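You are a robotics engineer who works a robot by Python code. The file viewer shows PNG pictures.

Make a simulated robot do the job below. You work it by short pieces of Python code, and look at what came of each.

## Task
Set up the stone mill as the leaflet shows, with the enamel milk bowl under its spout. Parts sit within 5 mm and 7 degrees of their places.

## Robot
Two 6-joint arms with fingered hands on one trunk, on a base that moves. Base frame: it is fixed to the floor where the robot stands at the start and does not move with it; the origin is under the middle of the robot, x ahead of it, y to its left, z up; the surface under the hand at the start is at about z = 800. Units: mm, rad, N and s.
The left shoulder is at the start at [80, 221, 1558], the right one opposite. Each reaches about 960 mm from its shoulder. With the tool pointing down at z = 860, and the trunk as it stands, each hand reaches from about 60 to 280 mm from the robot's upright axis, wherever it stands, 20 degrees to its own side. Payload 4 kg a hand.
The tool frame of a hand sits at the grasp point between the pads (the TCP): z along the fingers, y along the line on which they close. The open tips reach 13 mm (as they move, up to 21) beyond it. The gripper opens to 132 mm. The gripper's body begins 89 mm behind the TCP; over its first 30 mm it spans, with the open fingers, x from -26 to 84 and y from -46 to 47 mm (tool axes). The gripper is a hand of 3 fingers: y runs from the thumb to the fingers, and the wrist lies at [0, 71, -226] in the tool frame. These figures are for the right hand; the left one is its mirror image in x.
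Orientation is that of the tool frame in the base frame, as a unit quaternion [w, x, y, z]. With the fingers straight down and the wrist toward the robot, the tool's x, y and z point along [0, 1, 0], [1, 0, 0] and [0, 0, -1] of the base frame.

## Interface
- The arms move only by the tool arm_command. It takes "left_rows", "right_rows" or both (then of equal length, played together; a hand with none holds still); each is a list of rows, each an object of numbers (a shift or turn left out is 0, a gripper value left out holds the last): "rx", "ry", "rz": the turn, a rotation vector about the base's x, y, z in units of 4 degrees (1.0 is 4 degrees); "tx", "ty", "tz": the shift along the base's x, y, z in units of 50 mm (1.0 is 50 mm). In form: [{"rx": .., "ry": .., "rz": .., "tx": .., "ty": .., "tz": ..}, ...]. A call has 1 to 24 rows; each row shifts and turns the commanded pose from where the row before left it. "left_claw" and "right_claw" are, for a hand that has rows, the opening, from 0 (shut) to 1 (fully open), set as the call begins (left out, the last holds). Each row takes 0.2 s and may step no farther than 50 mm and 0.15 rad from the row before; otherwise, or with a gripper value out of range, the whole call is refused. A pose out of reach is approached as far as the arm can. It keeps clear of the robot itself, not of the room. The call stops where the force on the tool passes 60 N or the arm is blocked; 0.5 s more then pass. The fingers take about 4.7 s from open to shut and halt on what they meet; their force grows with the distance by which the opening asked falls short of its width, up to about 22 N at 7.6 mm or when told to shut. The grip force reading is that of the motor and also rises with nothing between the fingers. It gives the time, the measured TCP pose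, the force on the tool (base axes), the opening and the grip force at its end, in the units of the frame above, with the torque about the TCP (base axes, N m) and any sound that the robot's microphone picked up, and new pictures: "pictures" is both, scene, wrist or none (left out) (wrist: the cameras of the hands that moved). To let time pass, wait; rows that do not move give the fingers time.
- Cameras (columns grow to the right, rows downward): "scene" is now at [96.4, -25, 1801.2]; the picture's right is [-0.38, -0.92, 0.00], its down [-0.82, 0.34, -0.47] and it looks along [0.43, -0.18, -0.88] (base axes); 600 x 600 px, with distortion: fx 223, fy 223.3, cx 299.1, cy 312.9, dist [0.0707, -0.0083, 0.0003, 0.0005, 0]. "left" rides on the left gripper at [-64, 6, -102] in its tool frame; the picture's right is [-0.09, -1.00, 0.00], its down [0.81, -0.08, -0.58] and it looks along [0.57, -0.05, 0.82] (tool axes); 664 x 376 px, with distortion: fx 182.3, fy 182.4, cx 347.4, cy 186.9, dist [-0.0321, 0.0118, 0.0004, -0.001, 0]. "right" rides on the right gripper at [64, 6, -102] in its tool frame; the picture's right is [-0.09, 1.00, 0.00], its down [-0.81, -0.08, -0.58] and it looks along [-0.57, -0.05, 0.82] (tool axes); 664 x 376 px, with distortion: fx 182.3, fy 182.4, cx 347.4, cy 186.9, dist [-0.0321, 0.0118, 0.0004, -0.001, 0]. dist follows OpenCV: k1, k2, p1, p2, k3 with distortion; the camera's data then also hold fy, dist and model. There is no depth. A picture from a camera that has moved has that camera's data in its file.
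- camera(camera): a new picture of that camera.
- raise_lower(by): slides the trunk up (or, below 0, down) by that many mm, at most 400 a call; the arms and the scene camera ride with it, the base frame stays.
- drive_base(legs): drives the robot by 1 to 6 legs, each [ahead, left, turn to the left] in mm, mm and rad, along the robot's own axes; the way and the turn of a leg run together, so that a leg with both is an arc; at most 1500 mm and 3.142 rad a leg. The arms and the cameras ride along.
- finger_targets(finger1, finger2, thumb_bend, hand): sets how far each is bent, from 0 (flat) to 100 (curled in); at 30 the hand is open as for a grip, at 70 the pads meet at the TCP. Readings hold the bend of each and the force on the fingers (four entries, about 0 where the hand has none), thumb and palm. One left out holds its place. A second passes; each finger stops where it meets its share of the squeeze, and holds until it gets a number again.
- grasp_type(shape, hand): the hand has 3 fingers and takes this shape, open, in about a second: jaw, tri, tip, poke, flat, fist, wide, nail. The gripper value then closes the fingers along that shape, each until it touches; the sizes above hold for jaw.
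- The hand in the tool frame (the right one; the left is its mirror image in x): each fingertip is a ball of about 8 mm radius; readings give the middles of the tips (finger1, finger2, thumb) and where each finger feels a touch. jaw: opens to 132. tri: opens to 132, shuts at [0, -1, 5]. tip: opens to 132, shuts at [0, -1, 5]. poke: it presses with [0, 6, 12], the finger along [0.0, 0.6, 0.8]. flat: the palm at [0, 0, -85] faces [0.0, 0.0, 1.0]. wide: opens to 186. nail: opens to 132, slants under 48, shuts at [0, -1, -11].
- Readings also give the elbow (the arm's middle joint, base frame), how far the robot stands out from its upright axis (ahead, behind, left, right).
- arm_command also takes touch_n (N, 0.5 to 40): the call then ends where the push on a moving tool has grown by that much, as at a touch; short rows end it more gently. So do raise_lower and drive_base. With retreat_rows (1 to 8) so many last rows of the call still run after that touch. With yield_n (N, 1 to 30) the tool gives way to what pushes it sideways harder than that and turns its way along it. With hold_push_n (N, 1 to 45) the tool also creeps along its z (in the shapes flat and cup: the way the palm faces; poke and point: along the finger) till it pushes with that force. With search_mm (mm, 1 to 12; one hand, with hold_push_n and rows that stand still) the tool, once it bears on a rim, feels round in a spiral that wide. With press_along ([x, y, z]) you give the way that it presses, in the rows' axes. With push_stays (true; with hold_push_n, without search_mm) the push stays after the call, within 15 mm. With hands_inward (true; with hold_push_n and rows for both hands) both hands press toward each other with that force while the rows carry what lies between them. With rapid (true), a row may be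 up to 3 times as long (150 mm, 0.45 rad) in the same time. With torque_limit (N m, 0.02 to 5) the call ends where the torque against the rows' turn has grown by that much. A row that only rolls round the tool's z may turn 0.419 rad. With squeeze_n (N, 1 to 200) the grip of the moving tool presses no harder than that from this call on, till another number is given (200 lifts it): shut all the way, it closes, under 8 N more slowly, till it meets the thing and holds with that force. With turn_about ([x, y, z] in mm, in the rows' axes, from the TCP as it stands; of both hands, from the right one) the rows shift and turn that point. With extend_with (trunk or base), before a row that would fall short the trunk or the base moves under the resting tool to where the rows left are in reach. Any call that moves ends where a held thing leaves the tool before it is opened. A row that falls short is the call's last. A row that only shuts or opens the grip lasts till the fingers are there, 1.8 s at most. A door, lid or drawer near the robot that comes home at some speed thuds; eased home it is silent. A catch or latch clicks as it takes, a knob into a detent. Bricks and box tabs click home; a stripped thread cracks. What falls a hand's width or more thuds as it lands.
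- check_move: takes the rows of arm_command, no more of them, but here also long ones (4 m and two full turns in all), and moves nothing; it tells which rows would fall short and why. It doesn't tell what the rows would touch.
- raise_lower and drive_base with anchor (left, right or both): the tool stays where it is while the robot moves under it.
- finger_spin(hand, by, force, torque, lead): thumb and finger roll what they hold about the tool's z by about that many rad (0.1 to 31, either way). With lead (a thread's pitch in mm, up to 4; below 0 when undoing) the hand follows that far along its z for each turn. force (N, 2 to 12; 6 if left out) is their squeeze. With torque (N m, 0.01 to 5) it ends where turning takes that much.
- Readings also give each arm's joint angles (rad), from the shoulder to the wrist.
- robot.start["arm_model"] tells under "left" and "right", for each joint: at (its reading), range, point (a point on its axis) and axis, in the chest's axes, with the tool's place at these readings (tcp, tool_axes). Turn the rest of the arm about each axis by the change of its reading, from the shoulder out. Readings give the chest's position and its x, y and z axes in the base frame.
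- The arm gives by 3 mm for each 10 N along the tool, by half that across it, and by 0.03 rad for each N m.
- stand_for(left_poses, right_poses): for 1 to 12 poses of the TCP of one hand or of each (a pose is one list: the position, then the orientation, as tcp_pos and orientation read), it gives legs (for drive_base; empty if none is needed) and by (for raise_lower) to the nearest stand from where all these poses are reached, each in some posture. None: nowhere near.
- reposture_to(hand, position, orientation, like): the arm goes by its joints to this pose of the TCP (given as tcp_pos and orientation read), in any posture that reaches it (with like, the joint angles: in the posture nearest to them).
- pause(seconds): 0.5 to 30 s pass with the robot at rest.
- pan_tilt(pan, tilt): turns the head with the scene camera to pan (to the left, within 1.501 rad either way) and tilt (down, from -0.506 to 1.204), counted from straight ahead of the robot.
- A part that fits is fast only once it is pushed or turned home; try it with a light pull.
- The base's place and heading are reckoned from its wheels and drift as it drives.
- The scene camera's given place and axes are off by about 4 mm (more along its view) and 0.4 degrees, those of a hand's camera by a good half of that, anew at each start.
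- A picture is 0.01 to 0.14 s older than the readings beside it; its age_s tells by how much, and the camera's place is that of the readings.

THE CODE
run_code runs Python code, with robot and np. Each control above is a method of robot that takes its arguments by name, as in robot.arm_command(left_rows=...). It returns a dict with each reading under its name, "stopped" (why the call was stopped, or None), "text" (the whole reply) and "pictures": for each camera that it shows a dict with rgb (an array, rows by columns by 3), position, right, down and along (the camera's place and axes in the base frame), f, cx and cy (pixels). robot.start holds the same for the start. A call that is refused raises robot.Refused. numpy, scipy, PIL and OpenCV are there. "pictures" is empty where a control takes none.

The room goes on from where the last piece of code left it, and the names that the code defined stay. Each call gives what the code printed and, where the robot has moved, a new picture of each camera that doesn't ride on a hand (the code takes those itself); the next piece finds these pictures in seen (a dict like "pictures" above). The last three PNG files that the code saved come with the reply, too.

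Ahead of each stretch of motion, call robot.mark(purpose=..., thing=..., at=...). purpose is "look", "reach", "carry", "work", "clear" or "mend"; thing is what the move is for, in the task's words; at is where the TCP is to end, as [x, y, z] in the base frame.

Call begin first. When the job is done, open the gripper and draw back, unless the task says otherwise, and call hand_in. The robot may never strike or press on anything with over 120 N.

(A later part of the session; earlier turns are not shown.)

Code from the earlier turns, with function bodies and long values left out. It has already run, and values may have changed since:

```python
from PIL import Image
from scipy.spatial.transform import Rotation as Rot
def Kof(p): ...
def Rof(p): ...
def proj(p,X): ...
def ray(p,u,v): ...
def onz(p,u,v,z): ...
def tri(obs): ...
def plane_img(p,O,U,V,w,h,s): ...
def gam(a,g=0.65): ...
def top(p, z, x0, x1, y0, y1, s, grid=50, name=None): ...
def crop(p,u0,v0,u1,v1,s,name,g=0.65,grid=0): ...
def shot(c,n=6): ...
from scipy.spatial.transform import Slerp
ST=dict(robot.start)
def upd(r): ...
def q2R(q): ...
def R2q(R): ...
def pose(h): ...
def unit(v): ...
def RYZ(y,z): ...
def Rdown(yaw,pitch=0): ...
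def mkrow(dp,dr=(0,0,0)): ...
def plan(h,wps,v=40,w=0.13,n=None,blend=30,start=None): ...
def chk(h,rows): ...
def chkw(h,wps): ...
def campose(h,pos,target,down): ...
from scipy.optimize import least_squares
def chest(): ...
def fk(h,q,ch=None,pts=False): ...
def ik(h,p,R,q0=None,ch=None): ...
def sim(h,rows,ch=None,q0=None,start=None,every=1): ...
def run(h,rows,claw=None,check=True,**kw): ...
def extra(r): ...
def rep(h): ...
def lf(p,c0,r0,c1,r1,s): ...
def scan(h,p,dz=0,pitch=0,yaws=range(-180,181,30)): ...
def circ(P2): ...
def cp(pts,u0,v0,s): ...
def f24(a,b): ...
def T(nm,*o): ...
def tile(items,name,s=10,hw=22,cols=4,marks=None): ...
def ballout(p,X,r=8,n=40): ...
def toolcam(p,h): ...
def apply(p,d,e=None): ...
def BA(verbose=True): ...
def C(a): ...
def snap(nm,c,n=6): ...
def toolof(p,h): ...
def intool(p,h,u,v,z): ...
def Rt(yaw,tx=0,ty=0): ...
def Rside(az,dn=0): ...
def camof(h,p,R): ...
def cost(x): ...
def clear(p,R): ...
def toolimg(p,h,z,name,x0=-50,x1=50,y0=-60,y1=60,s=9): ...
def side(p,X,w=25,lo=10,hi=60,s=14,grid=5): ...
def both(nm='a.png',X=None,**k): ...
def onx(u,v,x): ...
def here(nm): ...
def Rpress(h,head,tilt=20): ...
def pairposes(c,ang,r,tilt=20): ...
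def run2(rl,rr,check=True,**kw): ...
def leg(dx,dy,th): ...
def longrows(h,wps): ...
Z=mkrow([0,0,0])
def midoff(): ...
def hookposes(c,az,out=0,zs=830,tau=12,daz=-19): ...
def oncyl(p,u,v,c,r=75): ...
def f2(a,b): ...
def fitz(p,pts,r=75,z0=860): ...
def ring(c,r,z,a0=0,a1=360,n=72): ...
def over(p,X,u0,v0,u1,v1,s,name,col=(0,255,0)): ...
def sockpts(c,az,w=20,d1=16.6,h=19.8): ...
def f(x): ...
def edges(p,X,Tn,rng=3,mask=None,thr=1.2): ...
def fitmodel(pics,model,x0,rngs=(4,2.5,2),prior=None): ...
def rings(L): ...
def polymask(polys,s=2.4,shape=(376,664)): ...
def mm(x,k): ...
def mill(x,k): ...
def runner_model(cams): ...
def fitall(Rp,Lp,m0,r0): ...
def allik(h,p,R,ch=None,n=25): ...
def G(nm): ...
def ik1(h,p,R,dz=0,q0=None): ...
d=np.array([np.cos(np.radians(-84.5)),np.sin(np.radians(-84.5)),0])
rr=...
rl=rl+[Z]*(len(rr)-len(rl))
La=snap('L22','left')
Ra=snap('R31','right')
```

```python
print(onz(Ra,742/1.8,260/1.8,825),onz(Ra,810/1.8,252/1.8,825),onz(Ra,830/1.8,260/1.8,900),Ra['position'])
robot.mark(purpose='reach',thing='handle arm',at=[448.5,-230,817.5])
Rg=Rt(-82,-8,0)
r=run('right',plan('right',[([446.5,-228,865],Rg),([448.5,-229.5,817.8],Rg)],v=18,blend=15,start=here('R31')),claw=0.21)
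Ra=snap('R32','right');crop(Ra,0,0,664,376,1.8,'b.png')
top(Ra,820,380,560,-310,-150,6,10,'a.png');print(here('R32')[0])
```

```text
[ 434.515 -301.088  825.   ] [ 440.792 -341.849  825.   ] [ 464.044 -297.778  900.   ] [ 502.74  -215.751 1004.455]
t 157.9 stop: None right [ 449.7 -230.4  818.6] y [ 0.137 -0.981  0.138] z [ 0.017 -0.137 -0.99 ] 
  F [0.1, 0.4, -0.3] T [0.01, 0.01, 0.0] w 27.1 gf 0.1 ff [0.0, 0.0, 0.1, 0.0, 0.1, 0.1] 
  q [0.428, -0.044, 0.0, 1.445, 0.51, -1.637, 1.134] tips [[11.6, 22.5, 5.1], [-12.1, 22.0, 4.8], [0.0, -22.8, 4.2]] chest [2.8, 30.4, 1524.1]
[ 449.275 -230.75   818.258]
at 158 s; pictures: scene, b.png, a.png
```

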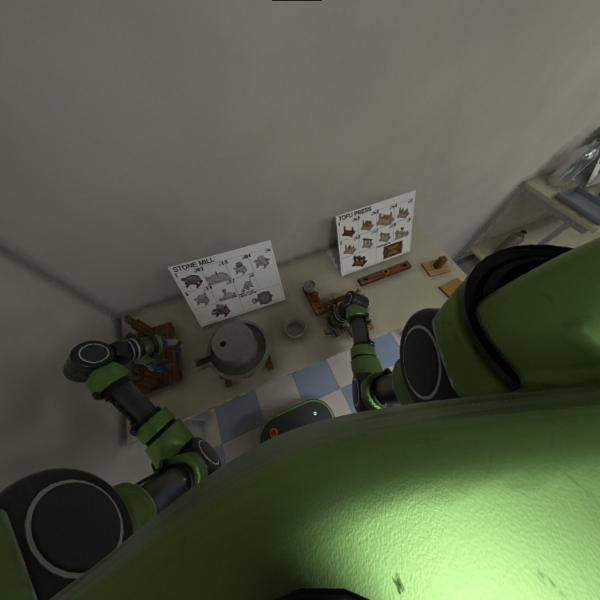

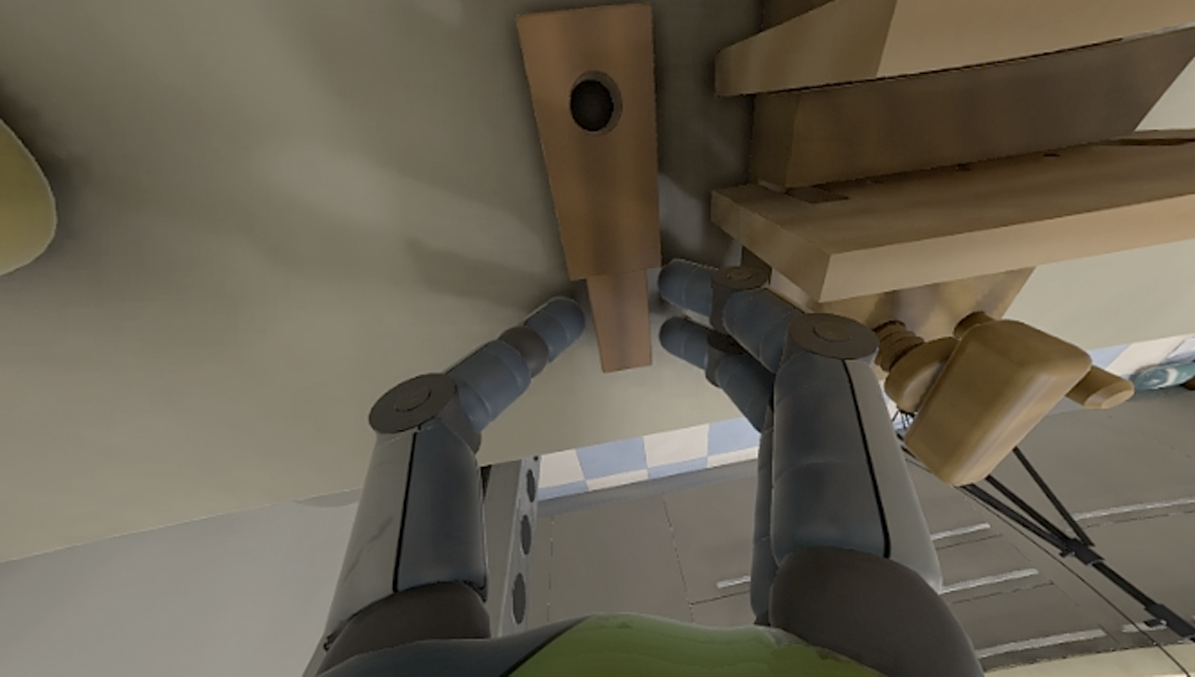

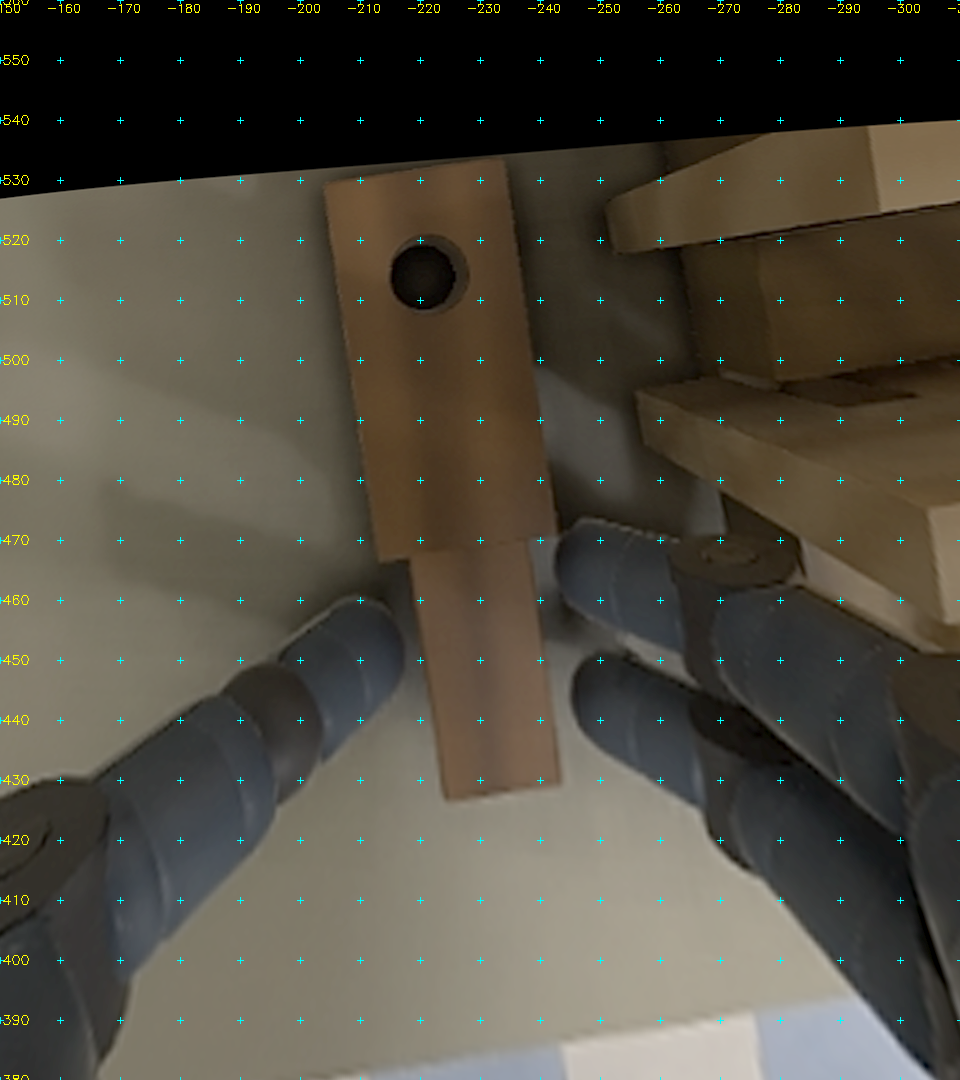

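```python
robot.mark(purpose='work',thing='handle arm',at=[431,-180,818])
r=run('right',[Z],claw=0,squeeze_n=5)
print(ST.get('right_touch'))
if ST['right_gripper_force']>2:
    p,R=pose('right');r=run('right',plan('right',[(p+[-18,50,0],None)],v=16))
Ra=snap('R33','right');top(Ra,820,380,560,-270,-110,6,10,'a.png');print(here('R33')[0])
```

```text
>> left_mean force: [-0.06, 0.16, 0.13]
  >> right_mean force: [-0.01, 0.06, 0.34]
  >> right_touch: [[12.0, 9.9, 3.4], [-11.3, 10.6, 5.0], [0.4, -10.5, 5.1]]
t 159.2 stop: None right [ 449.6 -230.2  818.6] y [ 0.139 -0.981  0.138] z [ 0.018 -0.137 -0.99 ] 
  F [-0.2, -0.5, 0.3] T [0.01, -0.02, 0.01] w 16.5 gf 4.5 ff [2.3, 2.8, 0.0, 0.0, 5.1, 0.0] 
  q [0.428, -0.044, 0.0, 1.445, 0.511, -1.637, 1.134] tips [[11.7, 15.6, 5.6], [-11.6, 15.8, 5.3], [0.3, -17.1, 3.7]] chest [2.8, 30.4, 1524.0]
[[12.0, 9.9, 3.4], [-11.3, 10.6, 5.0], [0.4, -10.5, 5.1]]
  >> right_touch: [[11.4, 10.2, 4.0], [-10.1, 9.8, 5.5], [1.3, -10.0, 4.9]]
t 160.7 stop: None right [ 432.2 -179.8  819.2] y [ 0.137 -0.981  0.138] z [ 0.017 -0.137 -0.99 ] 
  F [-0.5, -1.1, -0.1] T [0.01, 0.04, 0.01] w 16.7 gf 4.8 ff [2.3, 2.9, 0.0, 0.0, 5.2, 0.0] 
  q [0.293, -0.113, 0.0, 1.518, 0.536, -1.573, 1.251] tips [[11.7, 15.6, 5.6], [-11.6, 15.8, 5.3], [0.3, -17.1, 3.7]] chest [2.6, 30.6, 1524.1]
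[ 432.135 -181.102  816.862]
at 161 s; pictures: scene, a.png
```

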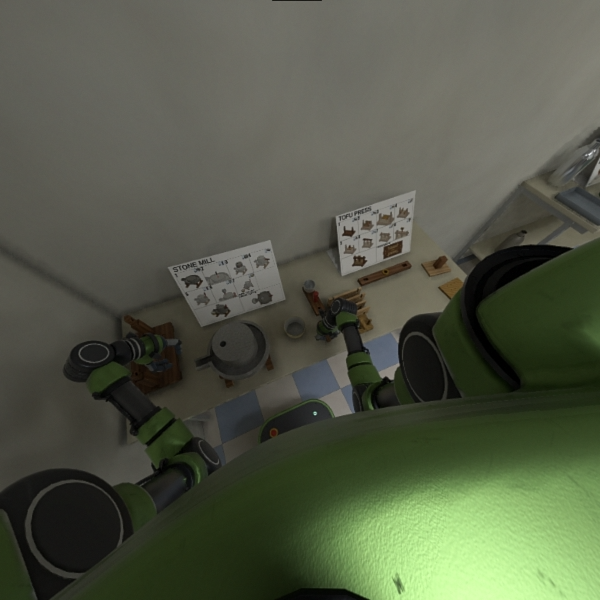

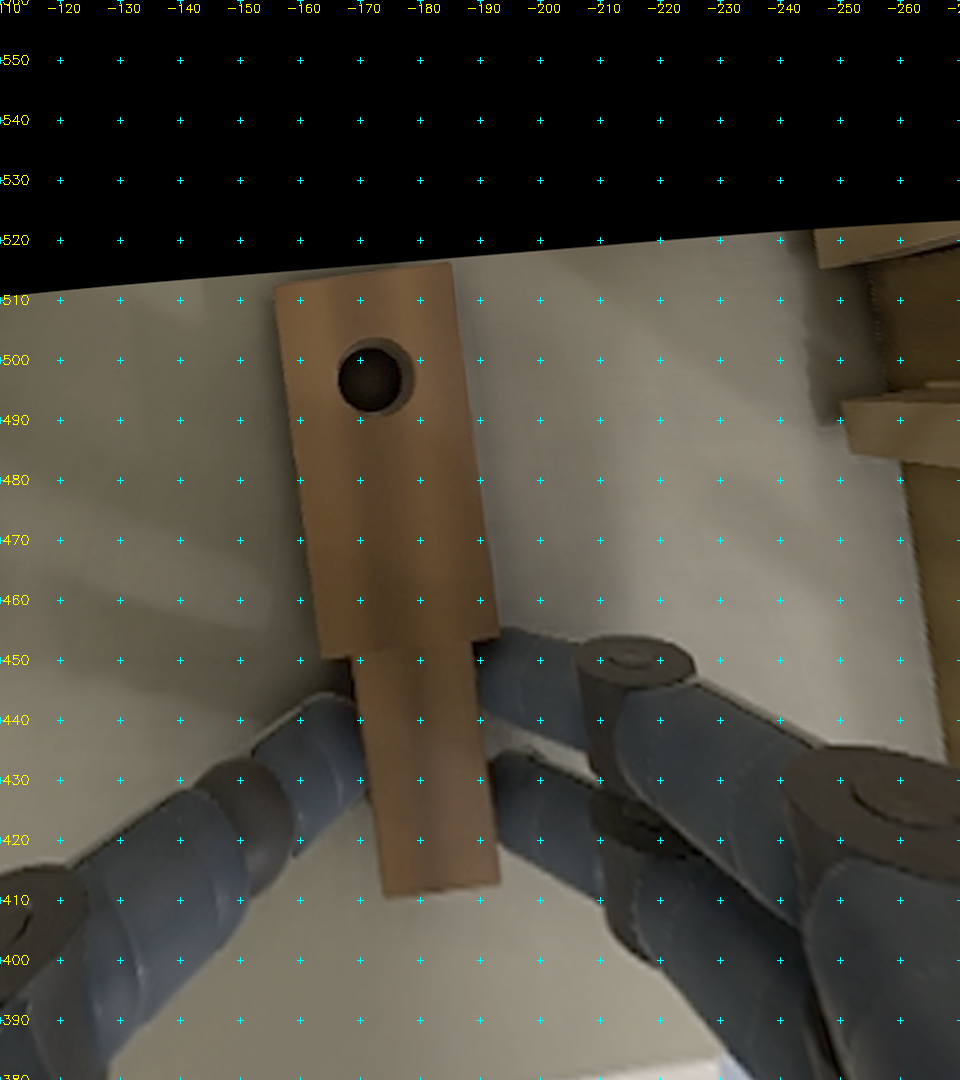

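```python
robot.mark(purpose='reach',thing='handle arm',at=[490,-173,815.5])
p,R=pose('right');Rg=Rt(-83,0,0)
r=run('right',[Z]*3+plan('right',[(p+[57.3,7.5,-2.8],Rg)],v=18),claw=0.31)
Ra=snap('R34','right');crop(Ra,0,0,664,376,1.8,'b.png');print(here('R34')[0])
if not r['stopped'] and max(ST['right_finger forces'])<1:
    r=run('right',[Z],claw=0,squeeze_n=200)
    Ra=snap('R35','right');crop(Ra,0,0,664,376,1.8,'c.png');top(Ra,820,380,560,-270,-110,6,10,'a.png')
```

```text
t 163.8 stop: None right [ 489.3 -172.7  815.4] y [ 0.126 -0.992  0.002] z [ 0.002 -0.002 -1.   ] 
  F [-0.4, -1.0, -0.1] T [-0.01, 0.0, -0.03] w 40.7 gf 0.1 ff [0.0, 0.0, 0.0, 0.0, 0.0, 0.0] 
  q [0.332, 0.065, 0.0, 1.293, 0.66, -1.592, 1.204] tips [[12.5, 28.1, 5.4], [-12.6, 28.8, 6.7], [1.0, -29.2, 4.8]] chest [3.1, 30.5, 1524.1]
[ 489.16  -172.235  815.059]
  >> left_mean force: [-0.12, -0.05, 0.04]
  >> right_mean force: [-0.01, -0.18, 0.03]
  >> right_touch: [[11.1, 14.9, 5.2], [-12.3, 14.6, 5.4], [-0.3, -14.3, 2.9]]
t 165.3 stop: None right [ 489.2 -172.6  815.3] y [ 0.126 -0.992  0.   ] z [ 0.002  0.    -1.   ] 
  F [-0.2, -0.5, 0.6] T [0.0, 0.0, 0.0] w 26.8 gf 22.4 ff [10.2, 10.6, 0.0, 0.1, 20.8, 0.0] 
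  q [0.332, 0.065, 0.0, 1.293, 0.661, -1.593, 1.203] tips [[12.6, 19.1, 5.5], [-11.9, 21.5, 4.5], [0.2, -20.6, 3.5]] chest [3.0, 30.4, 1524.1]
at 165 s; pictures: scene, b.png, c.png, a.png
```

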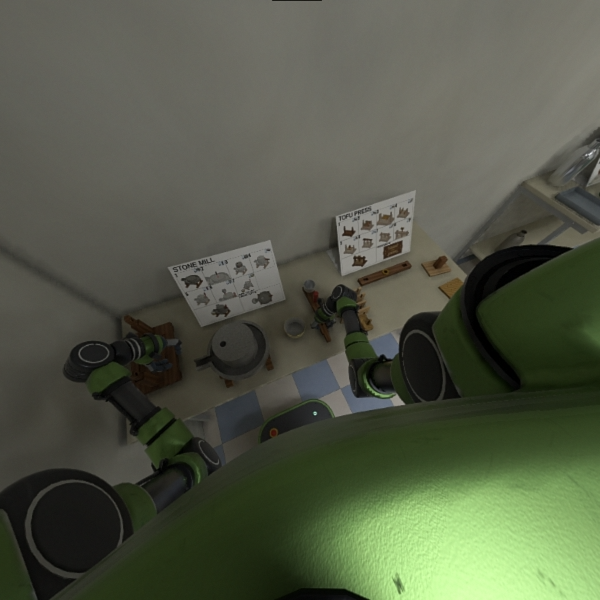

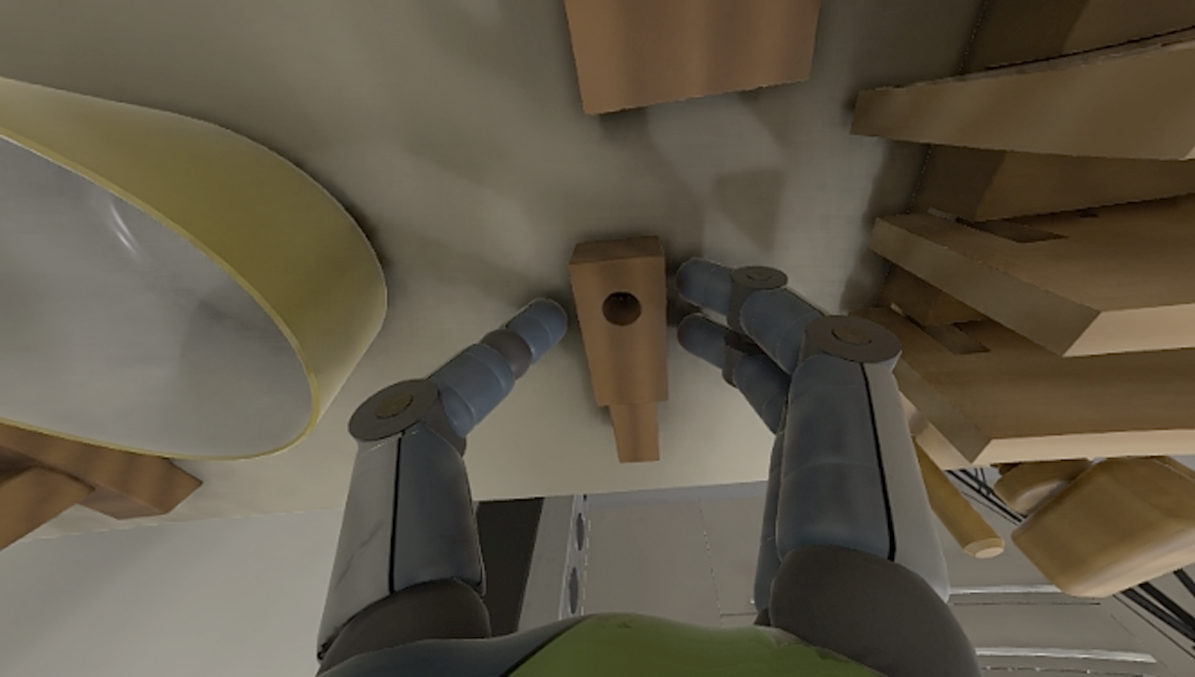

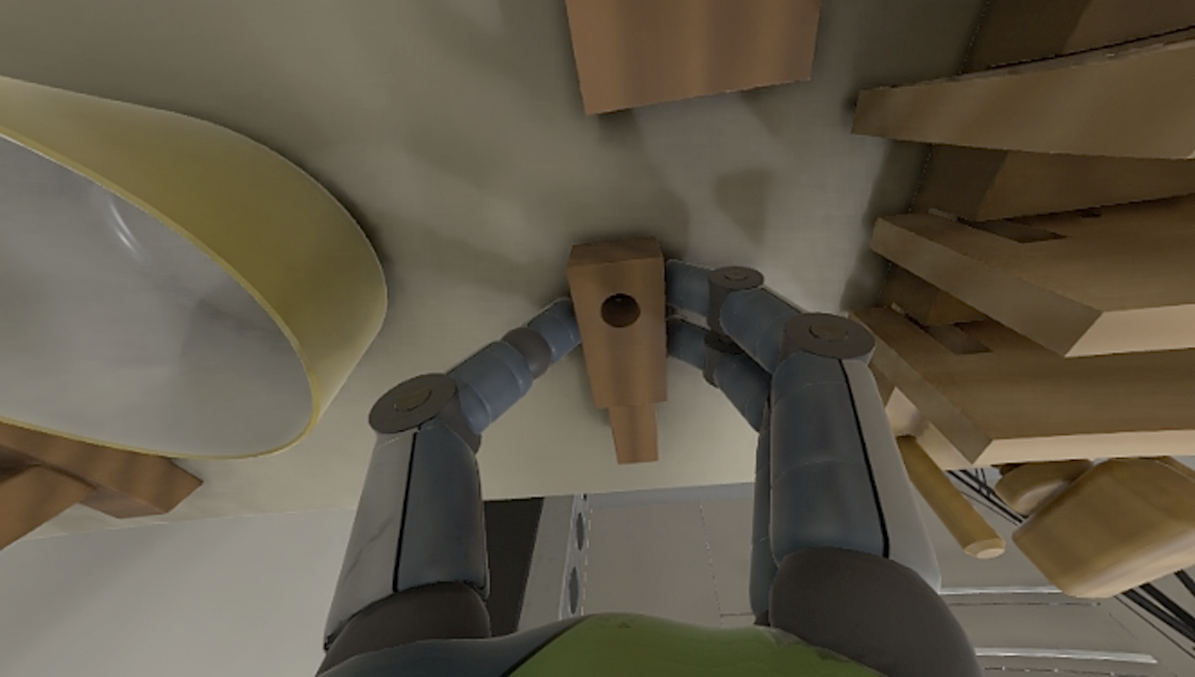

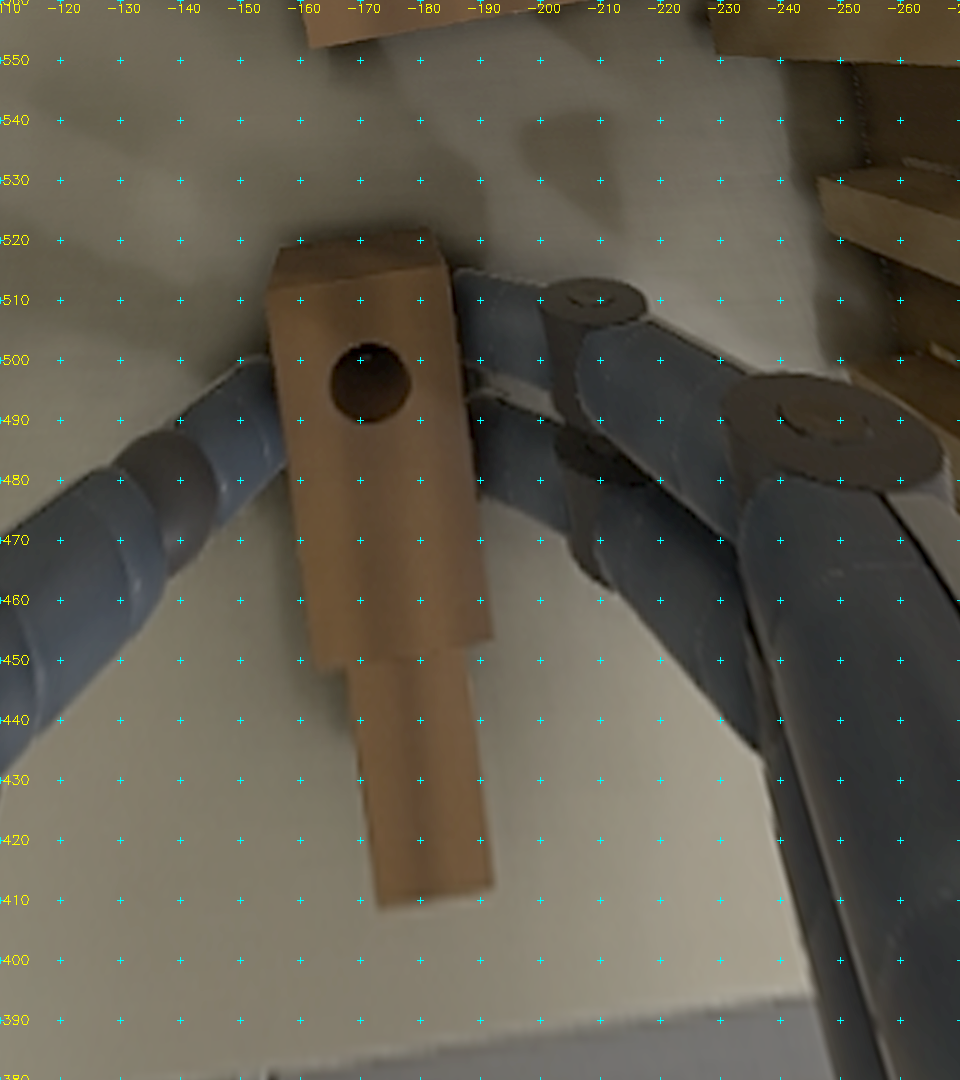

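```python
def jpath(h,Pf,qa,qb,sf,n):
    out=[];q=np.array(qa,float)
    for i in range(n+1):
        t=i/n;w=qa+(qb-qa)*sf(t)
        def f(x):
            z=w.copy();z[[0,1,3]]=x;return fk(h,z)[0]-Pf(t)
        x=least_squares(f,q[[0,1,3]]).x;q=w.copy();q[[0,1,3]]=x
        P_,M=fk(h,q);out.append((P_,Rot.from_matrix(M),q))
    return out
def torows(P): return [mkrow(P[i+1][0]-P[i][0],(P[i+1][1]*P[i][1].inv()).as_rotvec()) for i in range(len(P)-1)]
p0,R0_=pose('right');p1=np.array([478,-160,915.]);R1_=Rt(-72,-14,0)
Ri=Rt(-175.4,0,0);din=np.array([np.cos(np.radians(94.6)),np.sin(np.radians(94.6)),0]);p2=np.array([454.3,34.4,972.3])
qa,e=ik('right',p1,R1_);qb,e2=ik('right',p2,Ri,[-.5,0,0,1.8,-.3,-1.3,-2.6]);print(qa,e,qb,e2)
Pf=lambda t:np.r_[p1[:2]+(p2-p1)[:2]*(0.7*t+0.3*t*t),p1[2]+(p2[2]-p1[2])*(1-(1-t)**4)]
PP=jpath('right',Pf,qa,qb,lambda t:t,34)
rows=torows(PP)
print(max(np.radians(4*np.linalg.norm([r['rx'],r['ry'],r['rz']])) for r in rows))
for P_,R,q in PP[::2]: print(P_.round(),'tip',(P_+R.apply([-79,0,14])).round(),'cam',(P_+R.apply([84,0,-89])).round(),'z',R.as_matrix()[:,2].round(2),q.round(2))
```

```text
[ 0.149 -0.03   0.     1.717  0.445 -1.81   1.344] 0.0 [-0.488 -0.1    0.     1.927 -0.372 -1.235 -2.562] 0.0
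0.16695488869268083
[ 478. -160.  915.] tip [ 404. -188.  901.] cam [ 551. -114. 1001.] z [ 0.07 -0.23 -0.97] [ 0.15 -0.03  0.    1.72  0.44 -1.81  1.34]
[ 477. -152.  927.] tip [ 414. -195.  904.] cam [ 524.  -90. 1022.] z [ 0.27 -0.21 -0.94] [ 0.12 -0.12  0.    1.84  0.4  -1.78  1.11]
[ 476. -143.  938.] tip [ 427. -199.  908.] cam [ 496.  -71. 1035.] z [ 0.43 -0.16 -0.89] [ 0.1  -0.19  0.    1.92  0.35 -1.74  0.88]
[ 475. -134.  946.] tip [ 442. -200.  915.] cam [ 469.  -57. 1041.] z [ 0.55 -0.09 -0.83] [ 0.08 -0.25  0.    1.98  0.3  -1.71  0.66]
[ 474. -125.  953.] tip [ 459. -198.  922.] cam [ 443.  -48. 1042.] z [ 0.63  0.   -0.78] [ 0.07 -0.29  0.    2.02  0.25 -1.67  0.43]
[ 473. -115.  958.] tip [ 476. -190.  931.] cam [ 419.  -42. 1040.] z [ 0.68  0.1  -0.73] [ 0.07 -0.32  0.    2.04  0.2  -1.64  0.2 ]
[ 471. -105.  962.] tip [ 493. -179.  941.] cam [ 397.  -41. 1036.] z [ 0.7   0.21 -0.69] [ 0.06 -0.34  0.    2.05  0.16 -1.61 -0.03]
[470. -94. 965.] tip [ 508. -163.  951.] cam [ 379.  -44. 1030.] z [ 0.68  0.32 -0.66] [ 0.06 -0.35  0.    2.05  0.11 -1.57 -0.26]
[469. -83. 968.] tip [ 522. -143.  961.] cam [ 364.  -51. 1023.] z [ 0.64  0.42 -0.64] [ 0.05 -0.35  0.    2.05  0.06 -1.54 -0.49]
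[467. -72. 969.] tip [ 533. -118.  970.] cam [ 355.  -60. 1016.] z [ 0.57  0.5  -0.65] [ 0.04 -0.34  0.    2.05  0.01 -1.51 -0.72]
[466. -60. 971.] tip [540. -88. 979.] cam [ 351.  -72. 1011.] z [ 0.48  0.57 -0.67] [ 0.02 -0.32  0.    2.05 -0.04 -1.47 -0.95]
[464. -48. 971.] tip [543. -56. 986.] cam [ 353.  -84. 1008.] z [ 0.37  0.6  -0.7 ] [-0.02 -0.3   0.    2.04 -0.08 -1.44 -1.18]
[463. -35. 972.] tip [540. -21. 990.] cam [ 362.  -94. 1008.] z [ 0.25  0.6  -0.76] [-0.06 -0.26  0.    2.03 -0.13 -1.4  -1.41]
[461. -22. 972.] tip [530.  14. 991.] cam [ 377. -101. 1012.] z [ 0.14  0.56 -0.82] [-0.13 -0.23  0.    2.02 -0.18 -1.37 -1.64]
[460.  -8. 972.] tip [515.  47. 989.] cam [ 397. -102. 1020.] z [ 0.05  0.46 -0.88] [-0.2  -0.19  0.    2.   -0.23 -1.34 -1.87]
[458.   5. 972.] tip [495.  76. 982.] cam [ 420.  -94. 1032.] z [-0.02  0.33 -0.94] [-0.29 -0.16  0.    1.98 -0.28 -1.3  -2.1 ]
[456.  20. 972.] tip [472.  98. 971.] cam [ 442.  -77. 1046.] z [-0.03  0.17 -0.98] [-0.39 -0.13  0.    1.96 -0.32 -1.27 -2.33]
[454.  34. 972.] tip [448. 113. 958.] cam [ 461.  -49. 1061.] z [-0.  0. -1.] [-0.49 -0.1   0.    1.93 -0.37 -1.23 -2.56]
at 165 s; pictures: none, as the robot has not moved
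```

```python
def resample(fn,v=40,w=0.14,N=400,ease=True):
    ts=np.linspace(0,1,N+1);PP=[fn(t) for t in ts]
    d=np.r_[0,np.cumsum([max(np.linalg.norm(PP[i+1][0]-PP[i][0])/v,(PP[i+1][1]*PP[i][1].inv()).magnitude()/w) for i in range(N)])]
    n=int(np.ceil(d[-1]+1.1));wt=np.ones(n);wt[0]=.5;wt[-1]=.4
    return [fn(t) for t in np.interp(np.r_[0,np.cumsum(wt)]/wt.sum()*d[-1],d,ts)]
from scipy.interpolate import PchipInterpolator as PCH
K=np.array([[0,*p0,-83,0,0],[.05,p0[0]-2,p0[1]+2,870,-82,-4,0],[.12,480,-165,915,-68,-14,0],[.25,474,-148,938,-30,-26,0],[.4,470,-125,945,12,-29,0],[.6,468,-85,955,72,-14,0],[.8,464,-35,968,132,-3,0],[.96,456,20,972,180,0,0],[1,*p2,184.6,0,0]])
def kf(K):
    f=PCH(K[:,0],K[:,1:]);return lambda t:(f(t)[:3],Rt(*f(t)[3:]))
PP=resample(kf(K),v=25,w=.145);rows=torows(PP);print(len(rows));sim('right',rows,every=2)
print(min((P_+R.apply([-79,0,14]))[2] for P_,R in PP[6:]))
chk('right',rows[:24])
```

```text
37
0 [ 489. -172.  828.] [ 0.32  0.06  0.    1.33  0.65 -1.61  1.23] 0.0
2 [ 487. -170.  877.] [ 0.27  0.01  0.    1.54  0.59 -1.71  1.34] 0.0
4 [ 480. -165.  914.] [ 0.17 -0.02  0.    1.71  0.44 -1.84  1.27] 0.0
6 [ 477. -159.  928.] [ 0.08 -0.06  0.    1.79  0.31 -1.91  1.08] 0.0
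8 [ 475. -152.  936.] [ 0.03 -0.1   0.    1.85  0.2  -1.93  0.83] 0.0
10 [ 473. -144.  940.] [ 0.01 -0.14  0.    1.89  0.12 -1.95  0.54] 0.0
12 [ 471. -135.  943.] [ 0.01 -0.17  0.    1.92  0.05 -1.95  0.23] 0.0
14 [ 470. -125.  945.] [ 0.03 -0.18  0.    1.94 -0.02 -1.95 -0.08] 0.0
16 [ 469. -115.  948.] [ 0.03 -0.14  0.    1.92 -0.09 -1.99 -0.39] 0.0
18 [ 469. -105.  950.] [-0.   -0.1   0.    1.88 -0.19 -2.01 -0.67] 7.0
19 [469. -99. 951.] [-0.03 -0.08  0.    1.85 -0.25 -2.01 -0.81] 10.3
20 [468. -94. 953.] [-0.06 -0.05  0.    1.83 -0.32 -2.01 -0.94] 11.1
21 [468. -88. 954.] [-0.1  -0.03  0.    1.82 -0.38 -2.01 -1.06] 8.7
22 [468. -82. 956.] [-0.14 -0.01  0.    1.81 -0.44 -2.01 -1.18] 2.9
24 [467. -70. 959.] [-0.21  0.    0.    1.81 -0.54 -1.95 -1.4 ] 0.0
26 [466. -57. 963.] [-0.29 -0.    0.    1.82 -0.6  -1.85 -1.61] 0.0
28 [465. -42. 967.] [-0.35 -0.03  0.    1.85 -0.64 -1.72 -1.8 ] 0.0
30 [463. -27. 969.] [-0.4  -0.06  0.    1.88 -0.62 -1.58 -1.99] 0.0
32 [461. -11. 970.] [-0.43 -0.09  0.    1.91 -0.56 -1.43 -2.19] 0.0
34 [458.   9. 972.] [-0.45 -0.11  0.    1.94 -0.45 -1.3  -2.42] 0.0
36 [454.  34. 972.] [-0.49 -0.1   0.    1.93 -0.37 -1.23 -2.57] 0.0
908.9002527757835
right hand would fall short: row 19, 20 (row 19: joint 5 at its end (1 is at the shoulder); short by 5.0 mm and 0.14 rad; another posture of the arm reaches the last pose; with extend_with the robot looks for a place from which the rows are in reach)
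right fingertips at the last pose, as now bent (base frame): [[458.0, -55.0, 955.0], [482.0, -57.0, 955.0], [465.0, -97.0, 949.0]]
at 165 s; pictures: scene
```

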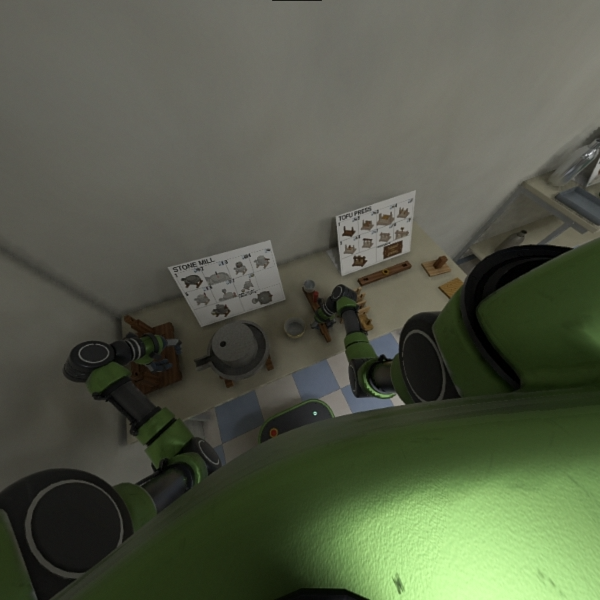

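```python
K[3,5]=-28;K[4,5]=-32;K[5,5]=-23;K[6,5]=-7;K[3,3]=942;K[4,3]=948
PP=resample(kf(K),v=25,w=.145);rows=torows(PP);print(len(rows))
q=None;mn=0
for P_,R in PP: q,e=ik('right',P_,R,q);mn=min(mn,q[5])
print(mn);assert mn>-1.97
robot.mark(purpose='carry',thing='handle arm',at=[454,34,972])
r=run('right',rows)
Ra=snap('R36','right');crop(Ra,0,0,664,376,1.8,'b.png');crop(Ra,310,210,400,290,11,'a.png',grid=10);print(here('R36')[0])
```

```text
37
-1.9521415869573584
  >> right_touch: [[12.0, 14.7, 4.8], [-12.3, 15.0, 4.9], [-0.3, -14.6, 3.6]]
  >> right_touch: [[12.1, 15.4, 4.2], [-11.3, 15.3, 4.4], [-0.3, -15.1, 2.9]]
t 173.8 stop: None right [456.  34. 972.] y [-0.997 -0.081  0.001] z [-0.001 -0.001 -1.   ] 
  F [0.6, 0.7, -0.3] T [-0.02, -0.02, 0.0] w 27.2 gf 21.9 ff [9.4, 10.8, 0.0, 0.0, 20.2, 0.0] 
  q [-0.489, -0.11, 0.0, 1.943, -0.372, -1.237, -2.562] tips [[12.6, 19.1, 5.5], [-11.6, 20.2, 4.9], [0.2, -20.6, 3.5]] chest [2.9, 31.0, 1523.1]
[455.219  35.074 970.682]
at 174 s; pictures: scene, b.png, a.png
```

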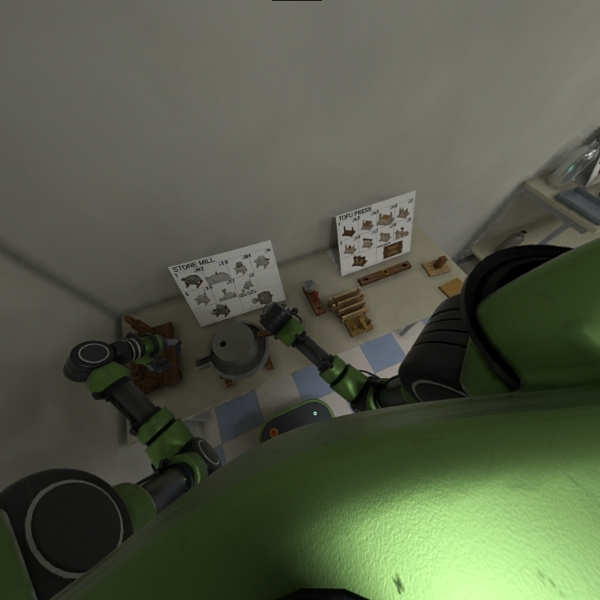

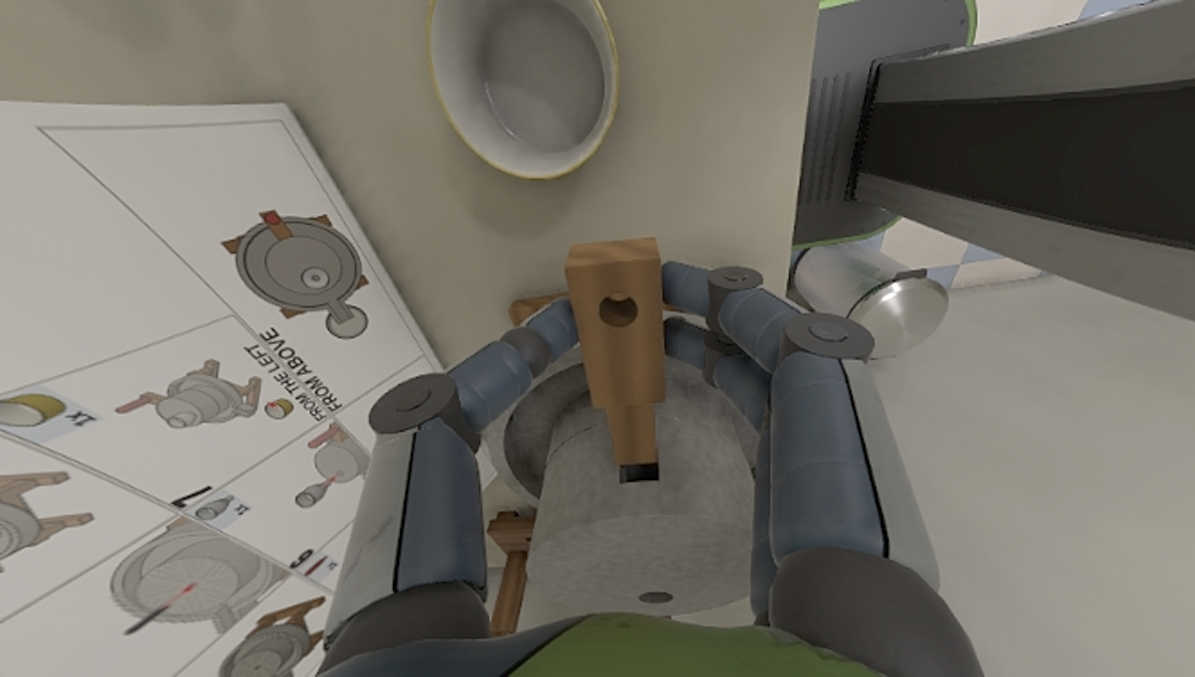

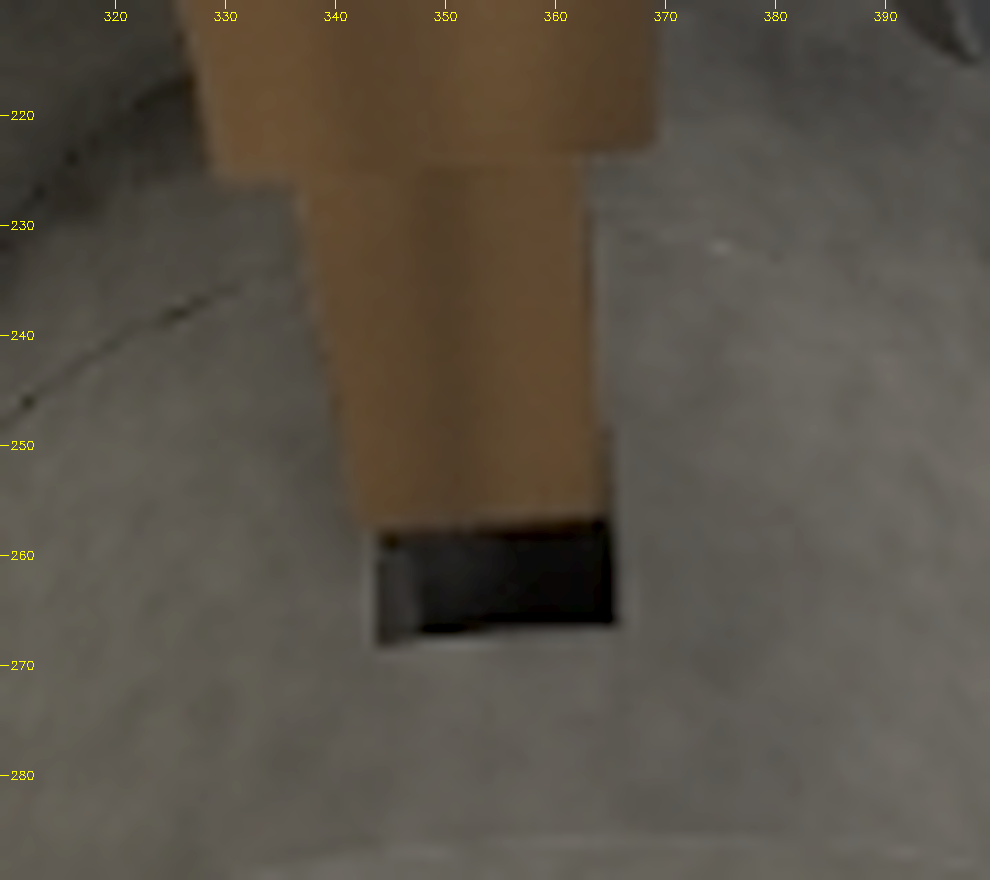

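```python
Ra=snap('R36','right',10);pc,Rc=here('R36')
zt=pc[2]+5
im=top(Ra,zt,420,490,0,140,9,10);Image.fromarray(im).save('a.png')
crop(Ra,285,215,425,350,7.5,'b.png',grid=10)
crop(Ra,305,125,385,195,13,'c.png',grid=10)
```

```text
at 174 s; pictures: a.png, b.png, c.png
```

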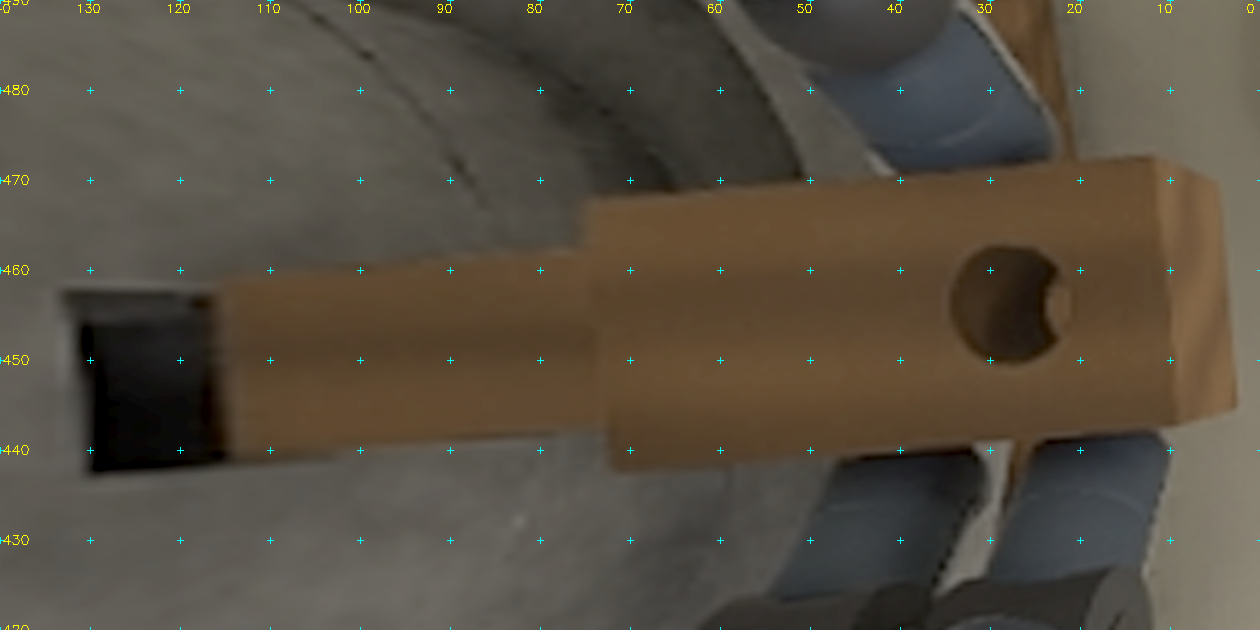

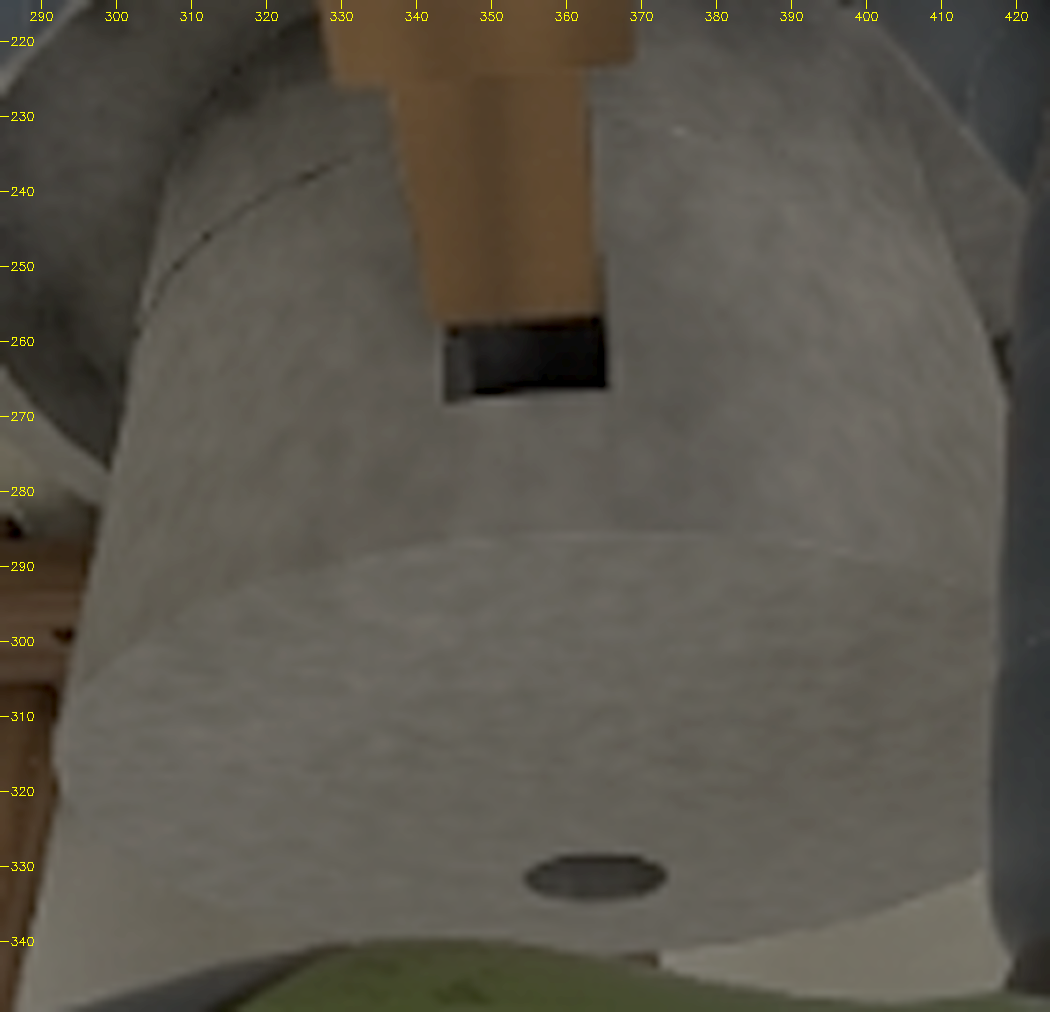

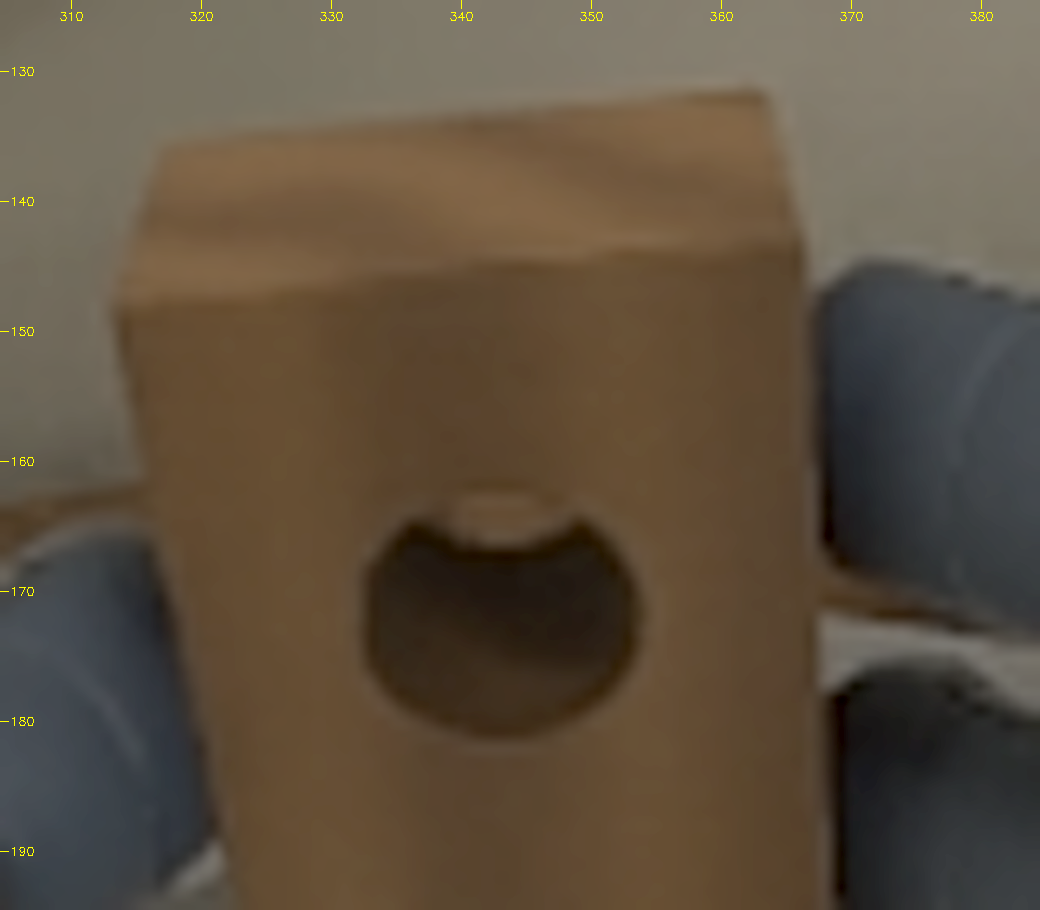

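```python
b=lambda x,y:(285+x/7.5-.5,215+y/7.5-.5)
topp=[b(90,685),b(200,602),b(330,560),b(470,538),b(620,530),b(760,537),b(880,557),b(980,585),b(57,750),b(720,943),b(850,918),b(960,880)]
seam=[b(160,290),b(205,238),b(300,180),b(345,160),b(680,130)]
fh=b(595,877);sk=[(343.6,268.2),(365.7,266.6)]
def f(x):
    c=x[:3];az=x[3]
    e=[np.min(np.linalg.norm(proj(Ra,ring(c,75,c[2],n=3000))-uv,axis=1)) for uv in topp]
    e+=[np.min(np.linalg.norm(proj(Ra,ring(c,75,c[2]-60.3,n=3000))-uv,axis=1)) for uv in seam]
    e+=list(proj(Ra,c+36*np.array([np.cos(np.radians(az)),np.sin(np.radians(az)),0]))-fh)
    s=proj(Ra,sockpts(c,az,20.1,x[4]));e+=list(s[1]-sk[0])+list(s[0]-sk[1])
    return e
s=least_squares(f,[441,200,994,95,16.5],diff_step=1e-4);print(s.x,np.round(s.fun,1));print(sockpts(s.x[:3],s.x[3],20.1,s.x[4],20.2))
c_=lambda x,y:(305+x/13-.5,125+y/13-.5);a_=lambda x,y:(310+x/11-.5,210+y/11-.5)
# arm model: s along outward, t, z(top=0)
M=np.array([[63,-14.75,0],[63,14.75,0],[63,-14.75,-19.4],[63,14.75,-19.4],[0,-14.75,0],[0,14.75,0],[-41,-9.75,0],[-41,9.75,0],[45.5,0,0]])
uv=[c_(113,308),c_(805,243),c_(162,146),c_(765,88),a_(215,186),a_(657,150),a_(360,533),a_(603,517),c_(502,612)]
def g(x): return (proj(Ra,(Rc*Rot.from_rotvec(x[3:])).apply(M*[1,1,-1])+x[:3])-uv).ravel()
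t=least_squares(g,[452,73,976,0,0,0]);print(t.x[:3],np.degrees(t.x[3:]),t.fun.round(1));print((Rc*Rot.from_rotvec(t.x[3:])).apply(M*[1,1,-1])+t.x[:3]);print(Rc.as_matrix())
```

```text
[439.095 201.928 994.851  96.561  16.952] [ 0.7  0.4  0.3  0.1  0.1  0.1  0.1  0.5  0.1  0.1  0.2  0.1  0.3  0.2
  0.2  0.   0.4  0.3 -0.3  0.3 -0.  -0.2  0. ]
[[437.603 126.943 977.9  ]
 [457.572 129.239 977.9  ]
 [457.572 129.239 957.7  ]
 [437.603 126.943 957.7  ]]
[452.467  72.337 977.274] [ 1.173  0.364 -0.043] [-0.  -0.5  0.  -0.5  0.2 -0.  -0.2  0.   0.7  0.  -0.3  0.1 -0.1  0.
 -0.1 -0.2 -0.1  1. ]
[[472.271  10.741 977.773]
 [442.874   8.349 977.197]
 [472.654  10.707 958.377]
 [443.257   8.315 957.801]
 [467.166  73.533 977.562]
 [437.768  71.141 976.986]
 [458.86  113.993 977.327]
 [439.428 112.412 976.946]
 [456.155  26.987 977.426]]
[[ 0.08  -0.997 -0.001]
 [-0.997 -0.08   0.003]
 [-0.003  0.001 -1.   ]]
at 174 s; pictures: none, as the robot has not moved
```

```python
din=np.array([np.cos(np.radians(96.5)),np.sin(np.radians(96.5)),0])
robot.mark(purpose='carry',thing='handle arm',at=[452,90,972])
p,R=pose('right');pA=p.copy()
rows=[mkrow(din*2+[1.4,0.1,0.3],np.radians([0,0.2,.93]))]*2+[mkrow(din*4)]*2+[mkrow(din*2.5)]*3+[mkrow(din*4.5)]*8+[mkrow(din*2)]*2
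r=run('right',rows,touch_n=5)
print('advance',(pose('right')[0]-pA)@din)
Ra=snap('R37','right');crop(Ra,0,0,664,376,1.8,'b.png');crop(Ra,300,180,400,270,10,'a.png',grid=10);print(here('R37')[0])
```

```text
>> right_touch: [[12.0, 13.5, 4.0], [-10.9, 14.0, 4.0], [-0.1, -15.7, 4.0]]
  >> stopped in row 17 (right hand): the force on the tool changed by as much as was asked; the commanded pose now lies on the row's line, as far along as the tool got
t 177.8 stop: stopped in row 17 (right hand): the force on the tool changed by as much as was asked; the commanded pose now lies on the row's line, as far along as the tool got right [450.4  88.2 971.5] y [-0.994 -0.106  0.014] z [-0.014 -0.006 -1.   ] 
  F [0.3, -2.7, 0.2] T [0.01, -0.02, -0.01] w 27.5 gf 22.0 ff [9.3, 10.4, 0.0, 0.0, 20.8, 0.0] 
  q [-0.611, -0.023, 0.0, 1.854, -0.421, -1.285, -2.477] tips [[11.1, 20.3, 4.0], [-12.5, 19.7, 4.1], [-0.3, -21.7, 4.0]] chest [3.1, 31.3, 1523.1]
advance 54.48553257477133
[449.55   89.352 970.424]
at 178 s; pictures: scene, b.png, a.png
```

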